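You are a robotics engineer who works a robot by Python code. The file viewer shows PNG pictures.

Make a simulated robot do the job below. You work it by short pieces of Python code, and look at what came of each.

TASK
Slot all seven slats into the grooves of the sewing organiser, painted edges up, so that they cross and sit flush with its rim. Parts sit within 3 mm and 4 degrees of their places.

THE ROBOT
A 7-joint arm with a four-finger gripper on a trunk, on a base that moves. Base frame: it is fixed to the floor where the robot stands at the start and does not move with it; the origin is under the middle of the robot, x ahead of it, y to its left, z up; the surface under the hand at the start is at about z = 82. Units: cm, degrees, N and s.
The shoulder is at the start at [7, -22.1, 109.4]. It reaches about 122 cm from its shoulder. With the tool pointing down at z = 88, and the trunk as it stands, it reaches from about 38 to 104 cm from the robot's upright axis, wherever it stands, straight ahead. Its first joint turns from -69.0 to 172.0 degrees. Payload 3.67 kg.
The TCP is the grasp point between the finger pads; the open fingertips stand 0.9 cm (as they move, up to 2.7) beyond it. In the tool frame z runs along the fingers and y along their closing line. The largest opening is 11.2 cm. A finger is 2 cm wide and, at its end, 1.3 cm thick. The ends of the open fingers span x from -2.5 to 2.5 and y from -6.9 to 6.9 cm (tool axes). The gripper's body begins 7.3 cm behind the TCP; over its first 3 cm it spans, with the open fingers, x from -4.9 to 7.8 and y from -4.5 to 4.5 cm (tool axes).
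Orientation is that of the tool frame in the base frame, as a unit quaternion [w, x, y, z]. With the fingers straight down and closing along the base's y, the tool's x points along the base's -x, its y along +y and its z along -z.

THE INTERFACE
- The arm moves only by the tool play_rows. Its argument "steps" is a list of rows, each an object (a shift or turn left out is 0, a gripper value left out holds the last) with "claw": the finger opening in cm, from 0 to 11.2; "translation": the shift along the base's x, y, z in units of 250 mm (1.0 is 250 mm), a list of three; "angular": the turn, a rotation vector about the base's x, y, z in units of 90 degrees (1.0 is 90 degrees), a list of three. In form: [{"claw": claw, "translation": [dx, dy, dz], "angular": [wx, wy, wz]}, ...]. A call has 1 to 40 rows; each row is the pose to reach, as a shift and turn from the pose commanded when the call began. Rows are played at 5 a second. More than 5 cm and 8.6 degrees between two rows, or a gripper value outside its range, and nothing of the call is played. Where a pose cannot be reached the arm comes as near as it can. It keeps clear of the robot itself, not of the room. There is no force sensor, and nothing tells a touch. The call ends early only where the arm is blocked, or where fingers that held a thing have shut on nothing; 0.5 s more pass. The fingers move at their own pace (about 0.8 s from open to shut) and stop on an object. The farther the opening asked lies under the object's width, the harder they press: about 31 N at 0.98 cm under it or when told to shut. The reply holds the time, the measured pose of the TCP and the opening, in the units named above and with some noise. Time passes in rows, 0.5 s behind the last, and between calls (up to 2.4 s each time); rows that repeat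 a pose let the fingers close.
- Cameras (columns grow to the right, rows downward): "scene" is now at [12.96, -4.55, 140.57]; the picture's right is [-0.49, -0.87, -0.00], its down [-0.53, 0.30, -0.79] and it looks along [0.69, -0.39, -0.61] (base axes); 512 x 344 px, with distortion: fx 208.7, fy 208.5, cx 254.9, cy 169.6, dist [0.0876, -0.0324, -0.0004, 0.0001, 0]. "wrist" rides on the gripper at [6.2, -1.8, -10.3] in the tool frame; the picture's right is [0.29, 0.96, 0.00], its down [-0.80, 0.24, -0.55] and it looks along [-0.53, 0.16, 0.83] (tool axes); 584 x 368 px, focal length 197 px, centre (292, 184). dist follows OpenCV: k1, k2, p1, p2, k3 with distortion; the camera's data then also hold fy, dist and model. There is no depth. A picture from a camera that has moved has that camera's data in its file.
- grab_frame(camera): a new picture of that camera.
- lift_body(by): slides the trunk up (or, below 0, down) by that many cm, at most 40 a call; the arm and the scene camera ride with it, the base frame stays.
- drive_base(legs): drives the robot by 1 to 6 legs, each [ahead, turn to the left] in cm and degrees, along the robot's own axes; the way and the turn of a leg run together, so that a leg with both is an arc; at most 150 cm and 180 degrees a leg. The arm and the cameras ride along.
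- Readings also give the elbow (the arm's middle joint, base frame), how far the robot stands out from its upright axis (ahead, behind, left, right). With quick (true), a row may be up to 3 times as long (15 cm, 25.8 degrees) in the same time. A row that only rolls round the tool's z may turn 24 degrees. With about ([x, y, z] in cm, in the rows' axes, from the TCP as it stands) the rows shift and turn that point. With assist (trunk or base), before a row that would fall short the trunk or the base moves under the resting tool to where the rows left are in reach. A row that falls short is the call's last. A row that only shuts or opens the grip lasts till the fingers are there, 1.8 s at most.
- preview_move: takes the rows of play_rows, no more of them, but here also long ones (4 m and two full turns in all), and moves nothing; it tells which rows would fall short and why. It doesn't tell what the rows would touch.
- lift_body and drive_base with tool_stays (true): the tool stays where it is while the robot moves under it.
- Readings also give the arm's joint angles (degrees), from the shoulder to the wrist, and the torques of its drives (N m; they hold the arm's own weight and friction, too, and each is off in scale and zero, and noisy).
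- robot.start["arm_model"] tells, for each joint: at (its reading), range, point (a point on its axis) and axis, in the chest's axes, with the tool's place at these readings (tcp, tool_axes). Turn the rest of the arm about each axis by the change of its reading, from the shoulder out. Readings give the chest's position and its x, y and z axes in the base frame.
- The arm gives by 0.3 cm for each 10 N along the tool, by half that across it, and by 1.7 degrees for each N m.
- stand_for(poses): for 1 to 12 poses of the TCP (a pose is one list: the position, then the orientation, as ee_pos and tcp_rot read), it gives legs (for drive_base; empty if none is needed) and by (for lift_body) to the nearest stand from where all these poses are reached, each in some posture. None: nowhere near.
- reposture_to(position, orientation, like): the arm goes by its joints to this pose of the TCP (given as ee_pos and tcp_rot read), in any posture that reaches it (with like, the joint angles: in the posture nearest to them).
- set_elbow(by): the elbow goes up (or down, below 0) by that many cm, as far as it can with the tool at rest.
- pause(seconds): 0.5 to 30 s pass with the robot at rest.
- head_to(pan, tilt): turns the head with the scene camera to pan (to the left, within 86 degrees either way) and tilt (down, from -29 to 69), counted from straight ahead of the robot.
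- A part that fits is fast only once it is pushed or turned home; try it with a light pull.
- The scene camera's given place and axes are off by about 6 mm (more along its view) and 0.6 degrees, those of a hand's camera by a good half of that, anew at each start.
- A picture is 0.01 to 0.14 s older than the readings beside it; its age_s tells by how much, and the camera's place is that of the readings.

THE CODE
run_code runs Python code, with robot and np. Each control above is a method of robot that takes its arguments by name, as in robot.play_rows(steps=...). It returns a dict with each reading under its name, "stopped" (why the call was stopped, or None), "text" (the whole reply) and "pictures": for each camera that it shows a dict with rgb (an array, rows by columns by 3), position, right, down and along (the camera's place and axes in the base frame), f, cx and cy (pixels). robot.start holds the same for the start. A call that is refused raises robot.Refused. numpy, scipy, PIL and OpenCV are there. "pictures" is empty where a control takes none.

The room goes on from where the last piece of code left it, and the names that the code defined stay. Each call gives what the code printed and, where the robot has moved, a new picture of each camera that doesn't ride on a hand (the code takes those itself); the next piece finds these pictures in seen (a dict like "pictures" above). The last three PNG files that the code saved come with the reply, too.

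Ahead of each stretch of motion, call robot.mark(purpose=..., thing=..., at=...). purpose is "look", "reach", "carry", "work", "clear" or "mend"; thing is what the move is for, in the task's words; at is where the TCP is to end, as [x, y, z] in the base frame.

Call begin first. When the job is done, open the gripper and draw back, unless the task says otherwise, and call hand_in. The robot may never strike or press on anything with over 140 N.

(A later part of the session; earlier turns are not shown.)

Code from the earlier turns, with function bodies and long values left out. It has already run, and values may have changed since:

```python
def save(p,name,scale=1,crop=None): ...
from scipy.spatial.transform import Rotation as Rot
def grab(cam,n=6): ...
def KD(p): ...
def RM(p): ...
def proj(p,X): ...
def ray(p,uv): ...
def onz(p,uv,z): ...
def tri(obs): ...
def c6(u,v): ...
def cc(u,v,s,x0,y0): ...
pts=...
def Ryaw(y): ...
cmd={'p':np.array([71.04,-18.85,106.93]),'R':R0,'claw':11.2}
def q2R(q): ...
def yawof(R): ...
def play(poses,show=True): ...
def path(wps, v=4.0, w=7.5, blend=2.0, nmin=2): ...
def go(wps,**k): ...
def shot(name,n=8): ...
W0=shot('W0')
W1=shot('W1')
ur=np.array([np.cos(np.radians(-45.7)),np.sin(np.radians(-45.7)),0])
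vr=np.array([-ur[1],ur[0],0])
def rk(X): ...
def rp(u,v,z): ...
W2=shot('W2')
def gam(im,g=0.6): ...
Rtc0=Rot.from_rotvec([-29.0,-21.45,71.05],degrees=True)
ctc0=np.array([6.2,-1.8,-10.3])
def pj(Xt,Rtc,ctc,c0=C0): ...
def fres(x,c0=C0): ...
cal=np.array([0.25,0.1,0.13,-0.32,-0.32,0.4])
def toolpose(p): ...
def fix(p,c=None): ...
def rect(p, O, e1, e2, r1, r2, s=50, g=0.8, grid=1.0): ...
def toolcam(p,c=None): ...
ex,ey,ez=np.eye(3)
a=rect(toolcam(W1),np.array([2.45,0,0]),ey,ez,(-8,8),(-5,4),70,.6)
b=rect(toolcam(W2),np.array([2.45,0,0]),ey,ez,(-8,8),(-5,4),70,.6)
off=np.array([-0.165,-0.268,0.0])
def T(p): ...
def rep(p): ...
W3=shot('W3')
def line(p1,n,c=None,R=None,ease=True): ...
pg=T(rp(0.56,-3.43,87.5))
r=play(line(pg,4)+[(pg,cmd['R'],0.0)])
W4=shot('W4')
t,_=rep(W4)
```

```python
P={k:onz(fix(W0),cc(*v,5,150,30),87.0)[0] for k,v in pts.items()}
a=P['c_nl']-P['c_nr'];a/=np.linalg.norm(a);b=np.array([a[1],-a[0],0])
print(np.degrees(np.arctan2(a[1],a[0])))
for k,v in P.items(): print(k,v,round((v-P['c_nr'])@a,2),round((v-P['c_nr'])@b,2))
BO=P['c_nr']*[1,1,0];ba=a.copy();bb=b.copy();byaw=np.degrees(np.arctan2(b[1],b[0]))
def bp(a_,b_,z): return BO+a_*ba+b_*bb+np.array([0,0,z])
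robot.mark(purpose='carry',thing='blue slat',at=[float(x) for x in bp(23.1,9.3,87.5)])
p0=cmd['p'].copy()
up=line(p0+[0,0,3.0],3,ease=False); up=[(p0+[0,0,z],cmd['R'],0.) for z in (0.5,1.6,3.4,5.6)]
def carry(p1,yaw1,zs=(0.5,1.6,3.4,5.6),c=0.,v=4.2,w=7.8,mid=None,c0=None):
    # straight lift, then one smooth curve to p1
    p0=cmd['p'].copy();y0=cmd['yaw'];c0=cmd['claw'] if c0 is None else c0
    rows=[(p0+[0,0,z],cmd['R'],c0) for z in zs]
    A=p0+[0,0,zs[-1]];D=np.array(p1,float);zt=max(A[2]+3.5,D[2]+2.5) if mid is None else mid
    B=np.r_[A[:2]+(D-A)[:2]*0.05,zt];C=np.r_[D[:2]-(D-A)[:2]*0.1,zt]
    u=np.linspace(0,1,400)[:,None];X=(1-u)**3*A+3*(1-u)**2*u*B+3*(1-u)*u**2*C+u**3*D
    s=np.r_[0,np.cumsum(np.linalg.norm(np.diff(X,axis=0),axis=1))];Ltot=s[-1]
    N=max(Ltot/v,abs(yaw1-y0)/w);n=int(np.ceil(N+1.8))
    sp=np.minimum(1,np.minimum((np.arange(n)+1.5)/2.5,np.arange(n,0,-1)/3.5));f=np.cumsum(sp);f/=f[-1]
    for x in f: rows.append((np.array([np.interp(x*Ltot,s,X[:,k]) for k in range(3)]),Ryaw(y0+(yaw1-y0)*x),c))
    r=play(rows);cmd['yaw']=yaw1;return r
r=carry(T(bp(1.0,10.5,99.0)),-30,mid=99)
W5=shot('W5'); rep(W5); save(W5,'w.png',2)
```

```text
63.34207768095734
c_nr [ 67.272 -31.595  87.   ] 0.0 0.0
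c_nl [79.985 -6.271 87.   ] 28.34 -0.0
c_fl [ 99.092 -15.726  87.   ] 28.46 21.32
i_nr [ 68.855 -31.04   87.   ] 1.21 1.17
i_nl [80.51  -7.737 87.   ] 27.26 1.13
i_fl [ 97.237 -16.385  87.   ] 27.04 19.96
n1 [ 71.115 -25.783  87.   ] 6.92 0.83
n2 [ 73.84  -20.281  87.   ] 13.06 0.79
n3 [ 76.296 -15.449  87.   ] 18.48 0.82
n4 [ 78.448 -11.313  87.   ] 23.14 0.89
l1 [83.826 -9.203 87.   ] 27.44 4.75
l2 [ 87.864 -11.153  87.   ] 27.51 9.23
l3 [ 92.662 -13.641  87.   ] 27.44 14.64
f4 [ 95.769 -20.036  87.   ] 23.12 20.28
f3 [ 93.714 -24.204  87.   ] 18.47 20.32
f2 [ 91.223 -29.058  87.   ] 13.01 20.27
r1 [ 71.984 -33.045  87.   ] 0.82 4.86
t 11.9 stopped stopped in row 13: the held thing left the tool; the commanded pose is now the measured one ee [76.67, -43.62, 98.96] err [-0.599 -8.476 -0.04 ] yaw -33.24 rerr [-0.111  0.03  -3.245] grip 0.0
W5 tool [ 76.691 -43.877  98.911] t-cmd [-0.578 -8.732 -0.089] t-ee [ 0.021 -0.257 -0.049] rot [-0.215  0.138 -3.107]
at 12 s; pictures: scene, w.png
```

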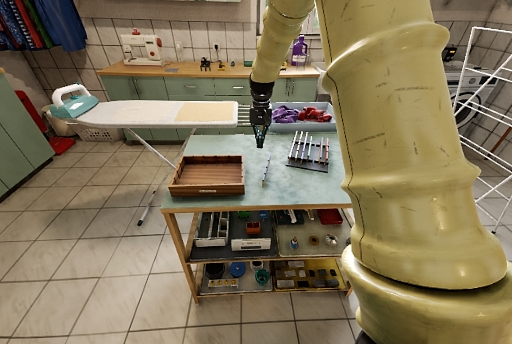

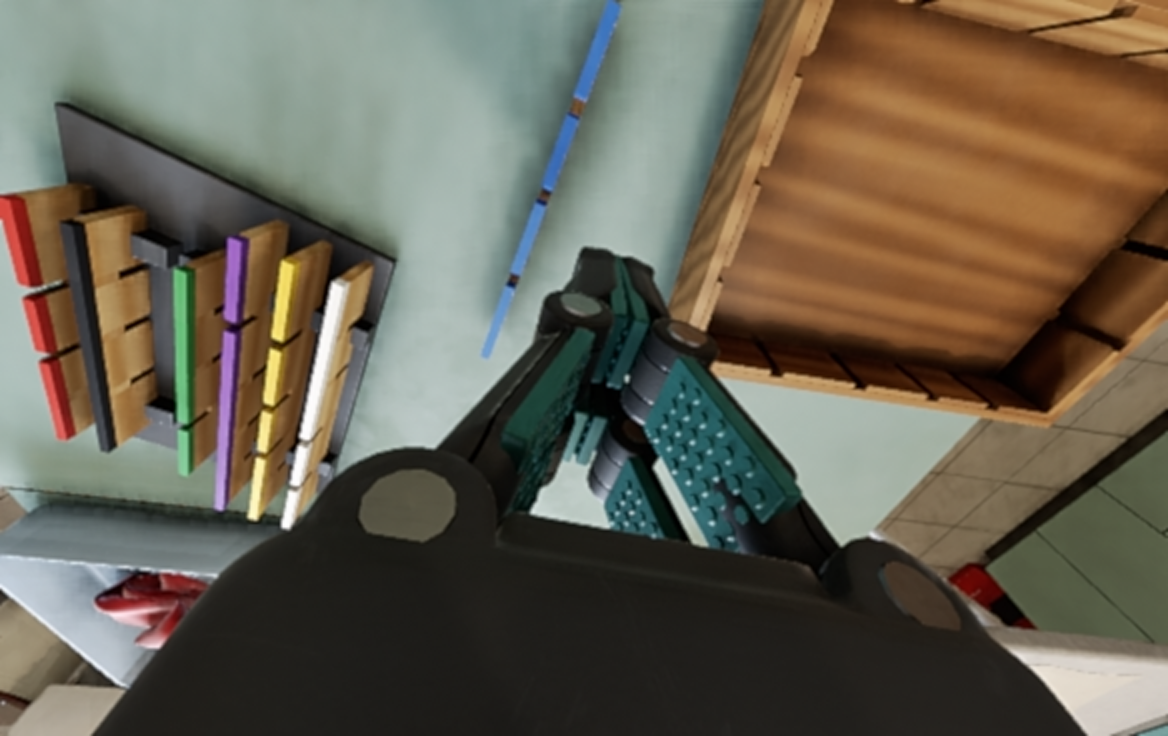

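```python
print(r['text'])
cmd.update(p=np.array(r['ee_pos']),R=q2R(r['tcp_rot']),claw=0.,yaw=yawof(q2R(r['tcp_rot'])))
W5['cmd']=dict(cmd)
W5b=grab('wrist',8); S2=grab('scene',10)
print(np.abs(W5b['rgb'].astype(int)-W5['rgb']).max(), W5b['position']-W5['position'])
save(S2,'s.png',10,(220,120,345,205)); save(W5b,'w.png',5,(200,0,400,200))
save(rect(fix(W5b),bp(0,0,86.2),bb,-ba,(-5,25),(-3,20),45),'a.png')
```

```text
t: 11.9
ee_pos: [76.67, -43.62, 98.96]
tcp_rot: [0.0, 0.286, 0.958, -0.001]
grip_width: 0.0
joint angles: [144.5, 8.1, -15.8, 93.6, 3.3, -50.2, 13.6]
joint torques: [40.31, -11.56, 0.11, -14.09, -0.14, -0.29, 0.06]
elbow: [39.77, -30.43, 149.23]
joints allow a turn about the tool's z of: [180.0, -230.0]
trunk travel left (down, up): [-54.2, 29.8]
robot x, y, heading: [0.24, -0.01, -0.1]
stands out: [83.3, 28.0, 30.0, 49.6]
chest position: [0.02, -0.05, 109.48]
chest axes: [[1.0, -0.0001, -0.0006], [0.0001, 1.0, 0.001], [0.0006, -0.001, 1.0]]
head pan, tilt: [-29.6, 37.5]
stopped in row 13: the held thing left the tool; the commanded pose is now the measured one
5 [0. 0. 0.]
at 12 s; pictures: s.png, w.png, a.png
```

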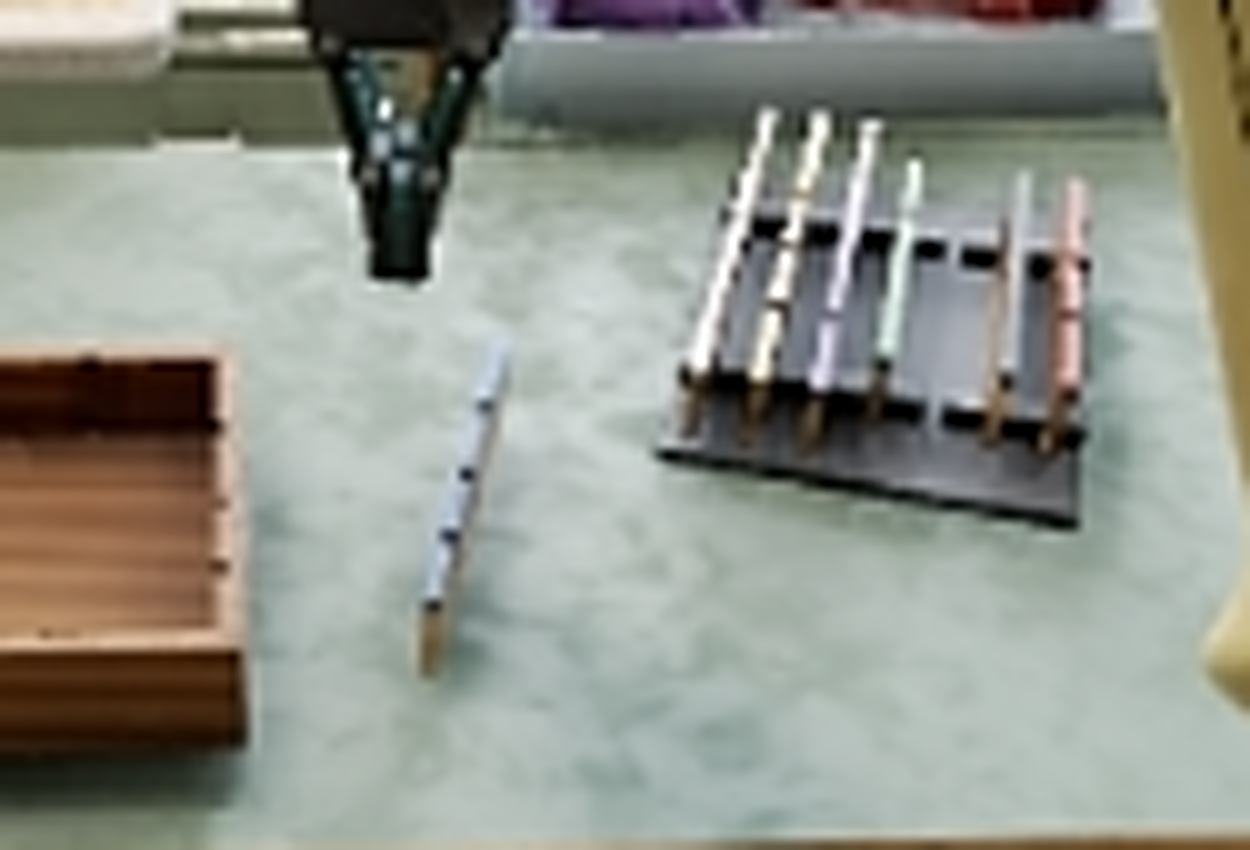

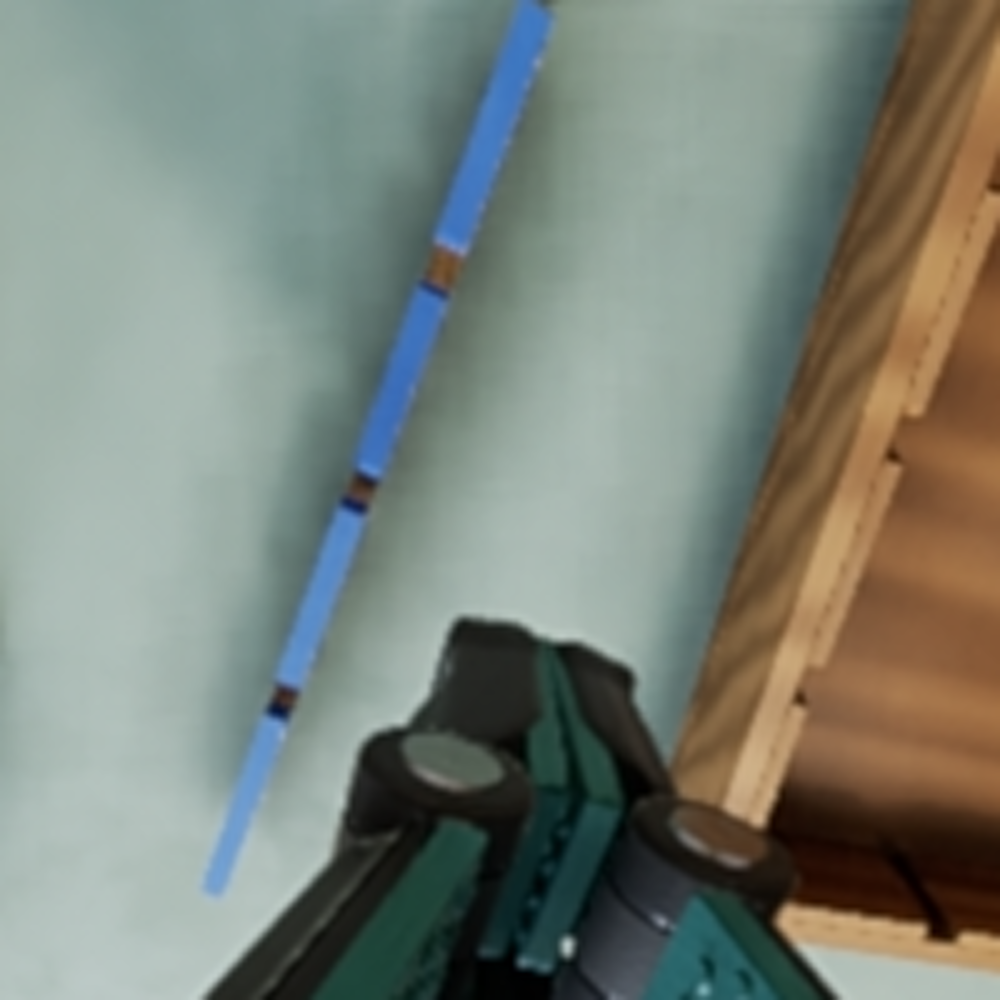

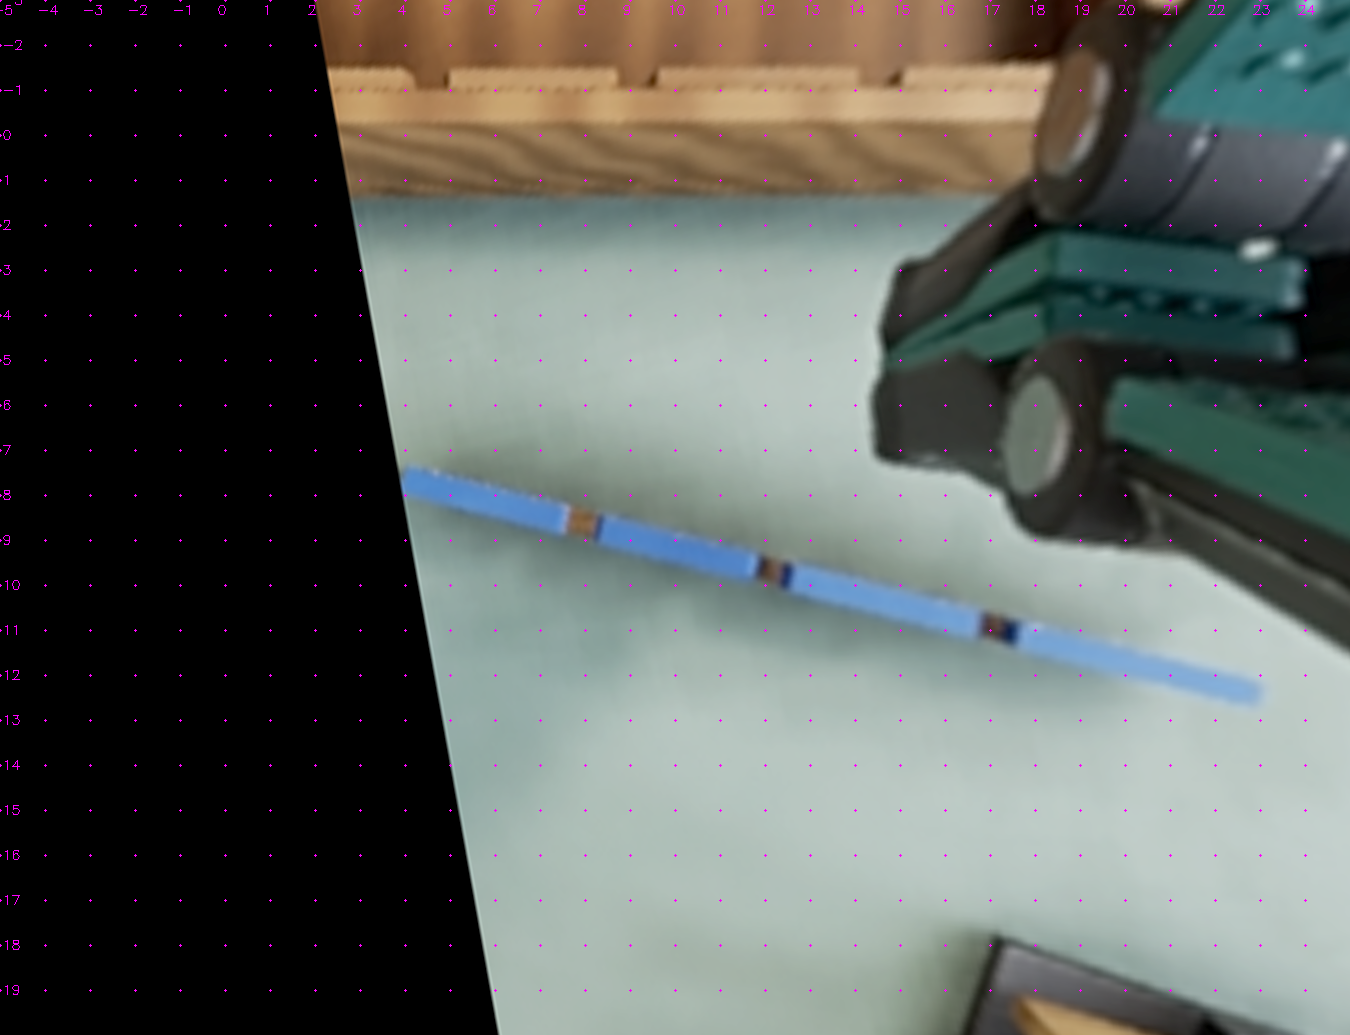

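```python
off=np.array([-0.05,-0.2,-0.08])
pb=bp(-9.68,12.15,0)
robot.mark(purpose='mend',thing='blue slat',at=[float(pb[0]),float(pb[1]),86.2])
r=go([(T(pb+[0,0,92.5]),-40.6,2.6),(T(pb+[0,0,90.2]),-40.6,2.6)],v=2.5)
W6=shot('W6'); rep(W6); save(W6,'w.png',2)
save(rect(toolcam(W6),np.array([0,0,4.0]),-ex,-ey,(-11,14),(-4,4),55),'a.png')
```

```text
t 13.5 stopped None ee [73.97, -45.44, 90.2] err [ 0.133  0.057 -0.08 ] yaw -40.24 rerr [0.08  0.215 0.36 ] grip 2.47
W6 tool [ 73.828 -45.759  90.194] t-cmd [-0.009 -0.262 -0.086] t-ee [-0.142 -0.319 -0.006] rot [0.047 0.329 0.393]
at 14 s; pictures: scene, w.png, a.png
```

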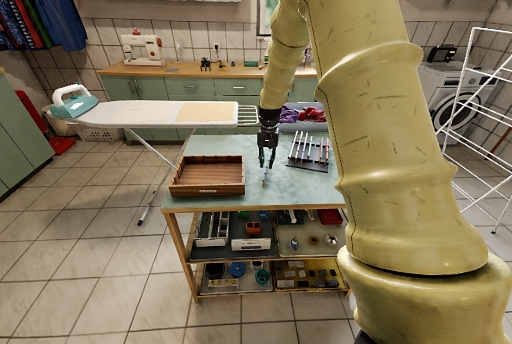

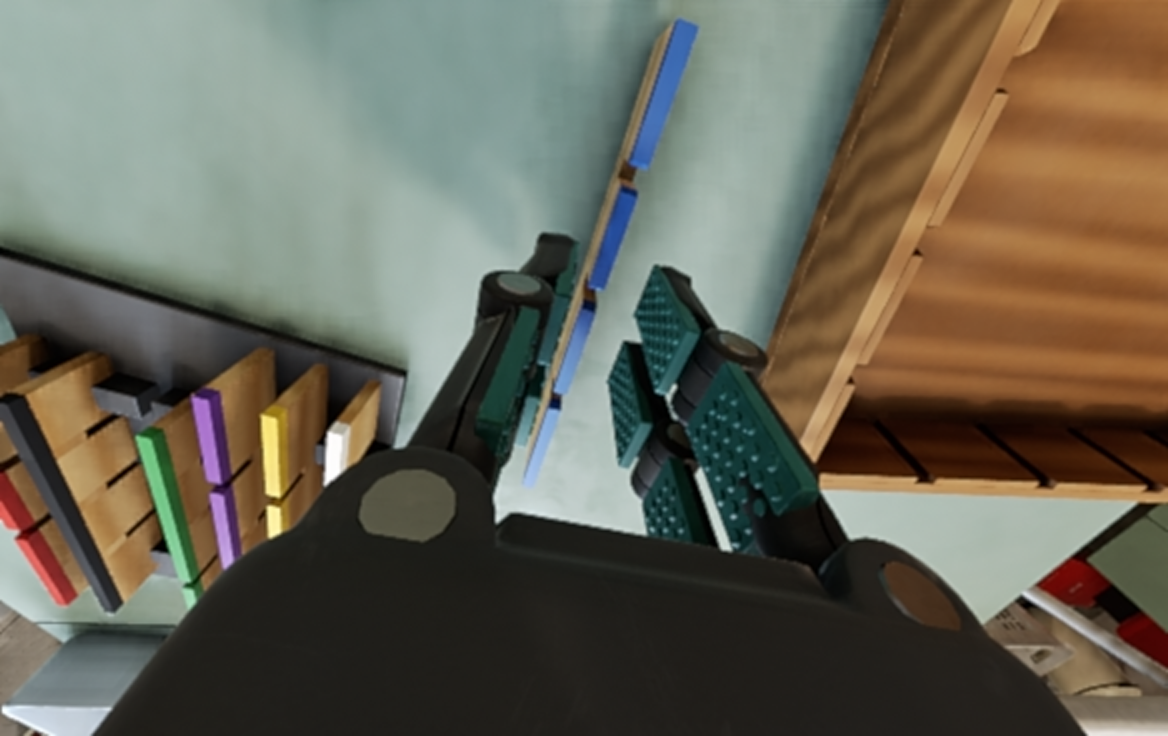

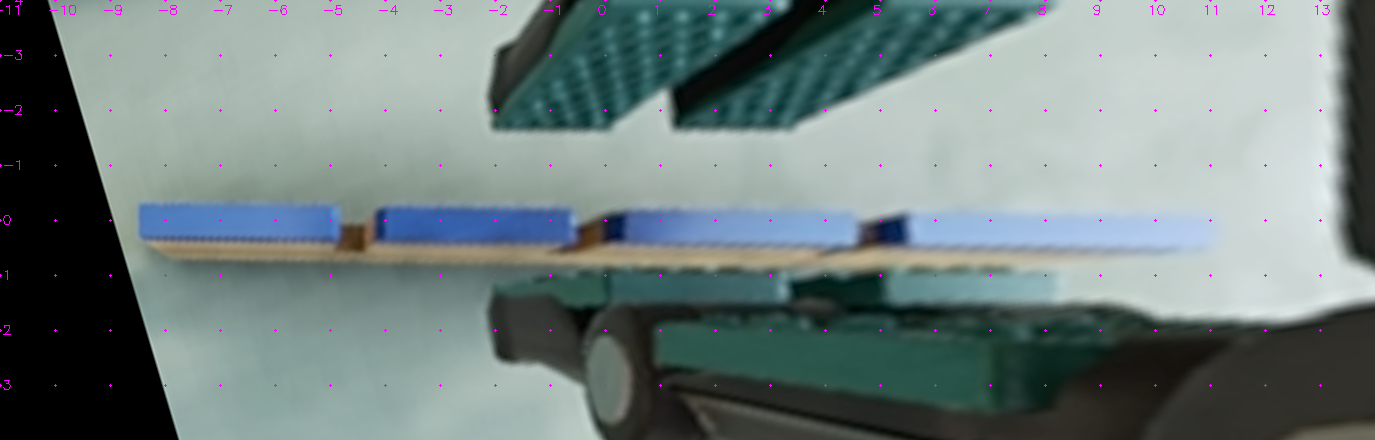

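```python
pg=cmd['p']+cmd['R'].apply([0.03,-0.11,4.3]); cmd['yaw']-=0.5; Rg=Ryaw(cmd['yaw'])
rows=line(pg,5,R=Rg); rows=[(p,R,c) for (p,R,_),c in zip(rows,(2.2,1.8,1.4,1.4,1.4))]
r=play(rows+[(pg,Rg,0.0),(pg,Rg,0.0)])
W7=shot('W7'); rep(W7); save(W7,'w.png',2)
save(rect(toolcam(W7),np.array([0,0,-0.2]),-ex,-ey,(-11,14),(-4,4),55),'a.png')
save(rect(toolcam(W7),np.array([2.45,0,0]),ey,ez,(-6,6),(-5,5),80,.6),'b.png')
```

```text
t 15.5 stopped None ee [73.65, -45.52, 86.02] err [-0.093  0.041  0.04 ] yaw -41.22 rerr [ 0.     0.    -0.119] grip 0.6
W7 tool [ 73.642 -45.819  86.008] t-cmd [-0.101 -0.258  0.028] t-ee [-0.008 -0.299 -0.012] rot [ 0.006  0.018 -0.007]
at 16 s; pictures: scene, w.png, a.png, b.png
```

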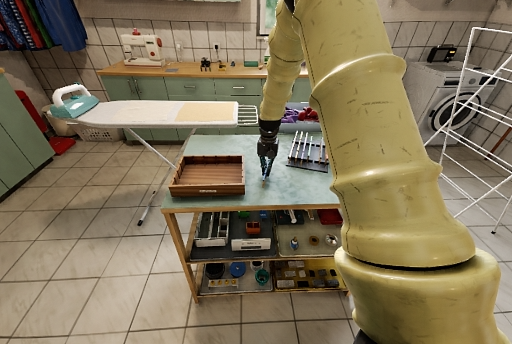

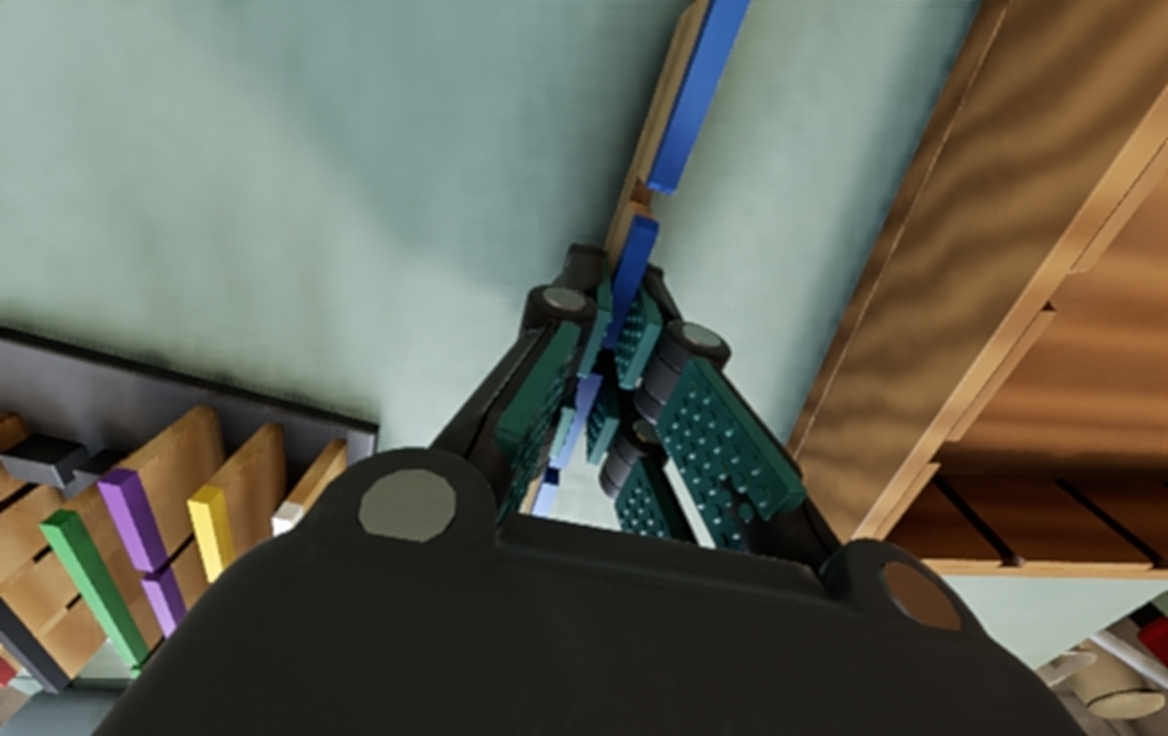

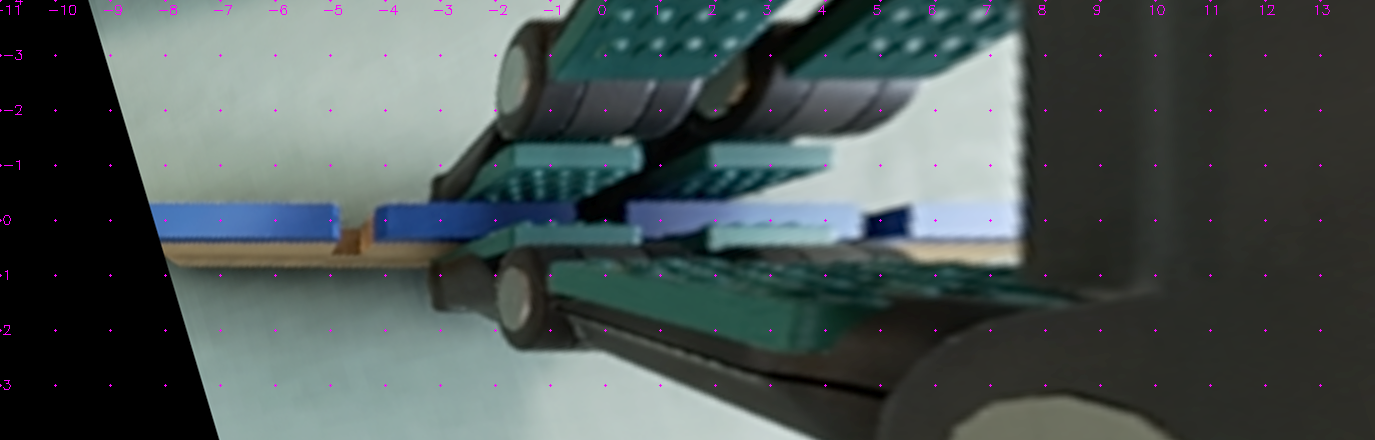

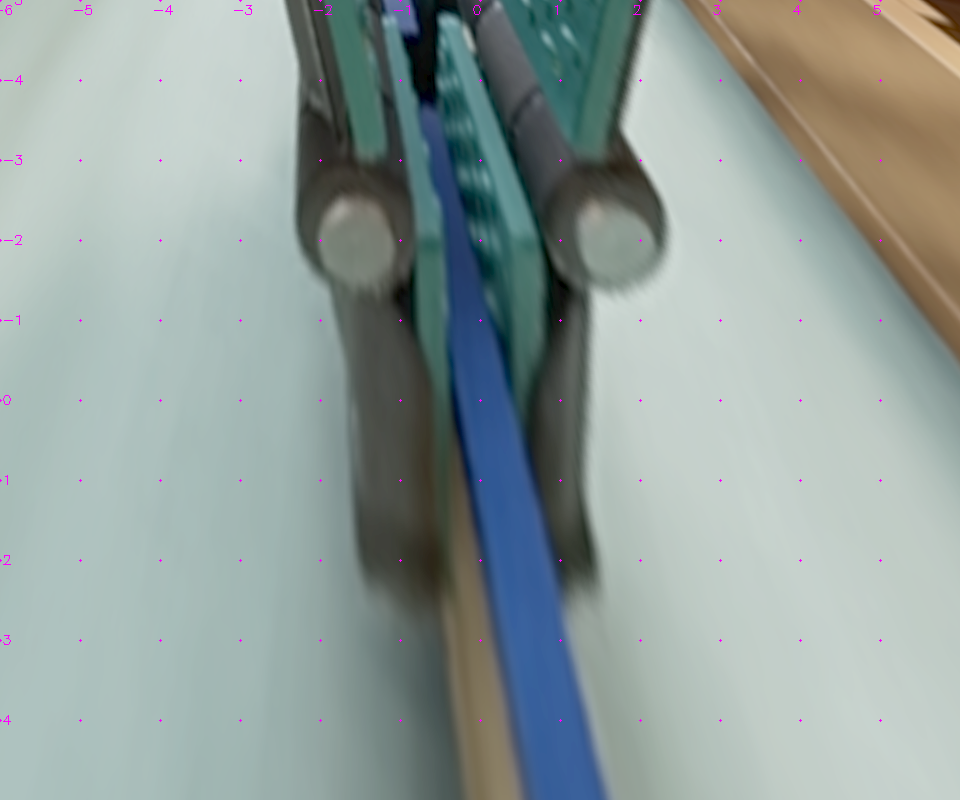

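```python
robot.mark(purpose='carry',thing='blue slat',at=[float(x) for x in bp(23.1,9.3,86.8)])
r=go([(cmd['p']+[0,0,4],cmd['yaw'],0.),(T(bp(-6.5,11.8,94.0)),-38,0.)],v=2.0)
W8=shot('W8'); rep(W8); save(W8,'w.png',2)
save(np.vstack([rect(toolcam(W),np.array([0,0,-0.2]),-ex,-ey,(-9,9),(-2,2),75) for W in (W7,W8)]),'a.png')
```

```text
t 17.4 stopped None ee [74.87, -42.43, 94.1] err [-0.081  0.068  0.02 ] yaw -38.07 rerr [-0.037 -0.108 -0.066] grip 0.6
W8 tool [ 74.798 -42.759  93.909] t-cmd [-0.153 -0.261 -0.171] t-ee [-0.072 -0.329 -0.191] rot [-0.033 -0.068  0.054]
at 17 s; pictures: scene, w.png, a.png
```

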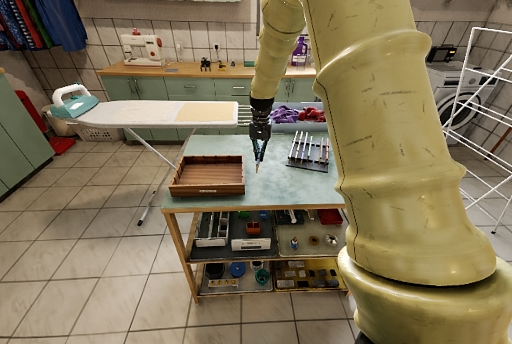

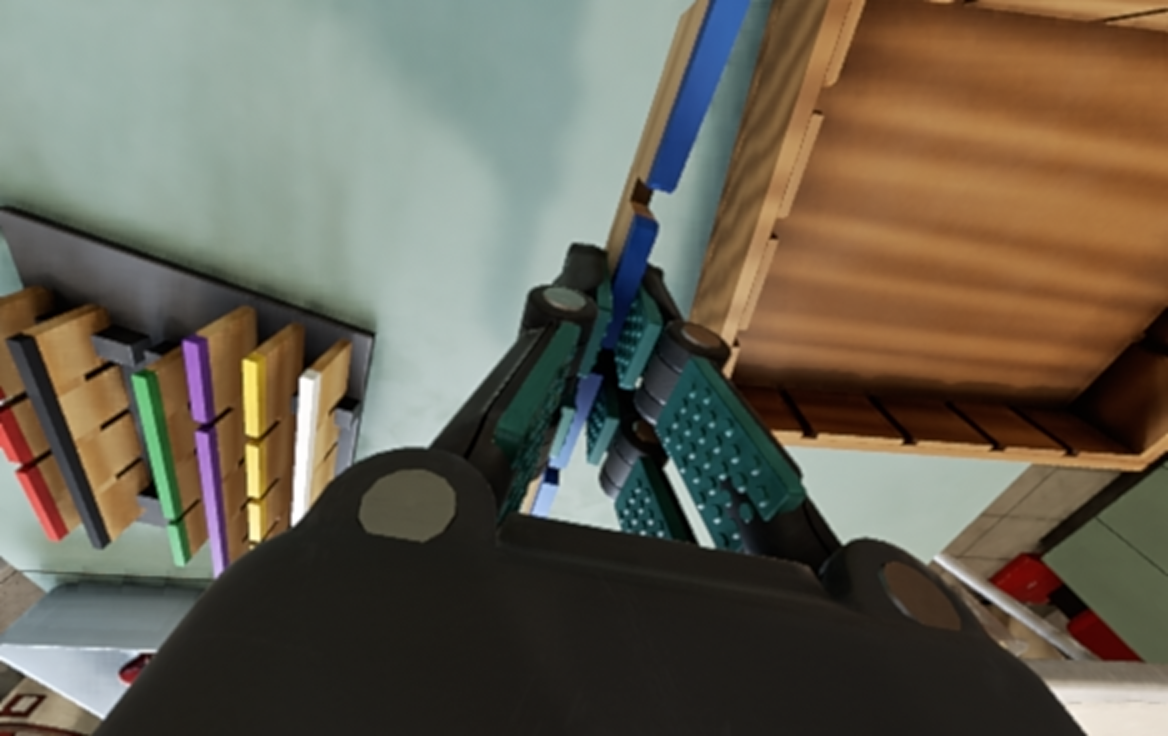

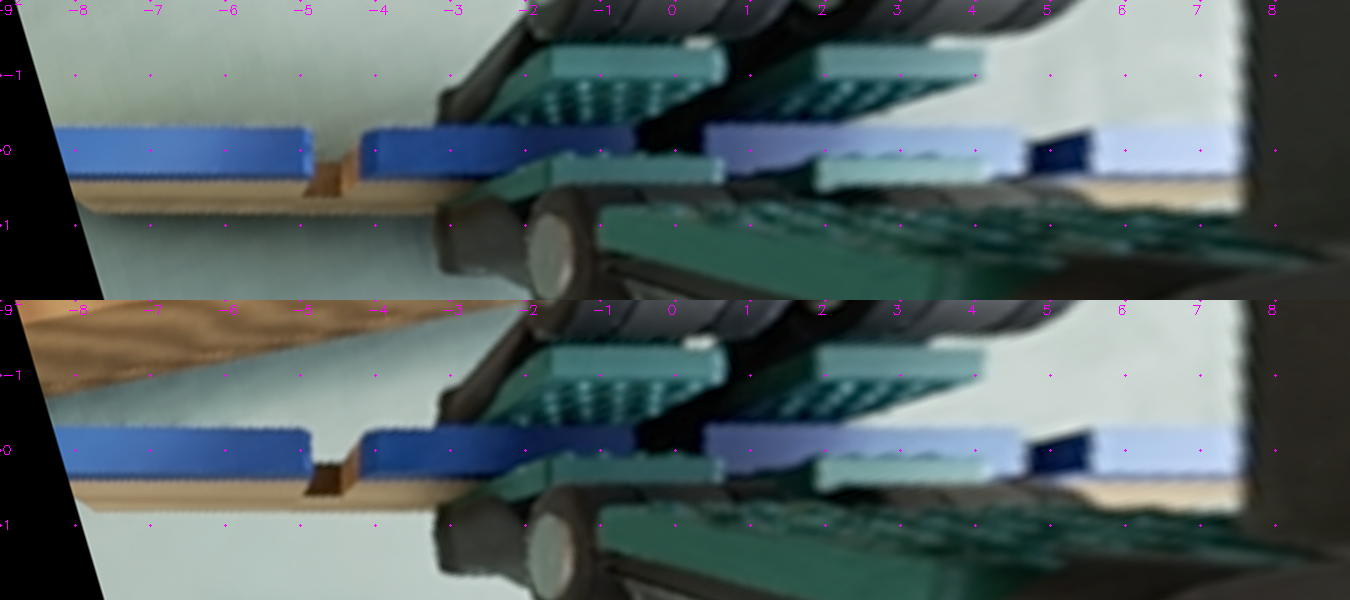

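```python
off=np.array([-0.08,-0.25,-0.07])
r=go([(T(bp(23.13,9.27,96.0)),byaw,0.)],v=3.0)
W9=shot('W9'); rep(W9); save(W9,'w.png',2)
save(rect(fix(W9),bp(0,0,87.0),ba,bb,(-1.5,30),(-1.5,23),42),'a.png')
save(rect(fix(W5),bp(0,0,87.0),ba,bb,(-1.5,30),(-1.5,23),42),'b.png')
```

```text
t 20.3 stopped None ee [85.86, -14.9, 96.11] err [-0.154 -0.067  0.04 ] yaw -26.82 rerr [ 0.164  0.197 -0.164] grip 0.6
W9 tool [ 85.907 -15.007  95.995] t-cmd [-0.107 -0.174 -0.075] t-ee [ 0.047 -0.107 -0.115] rot [ 0.047  0.218 -0.11 ]
at 20 s; pictures: scene, w.png, a.png, b.png
```

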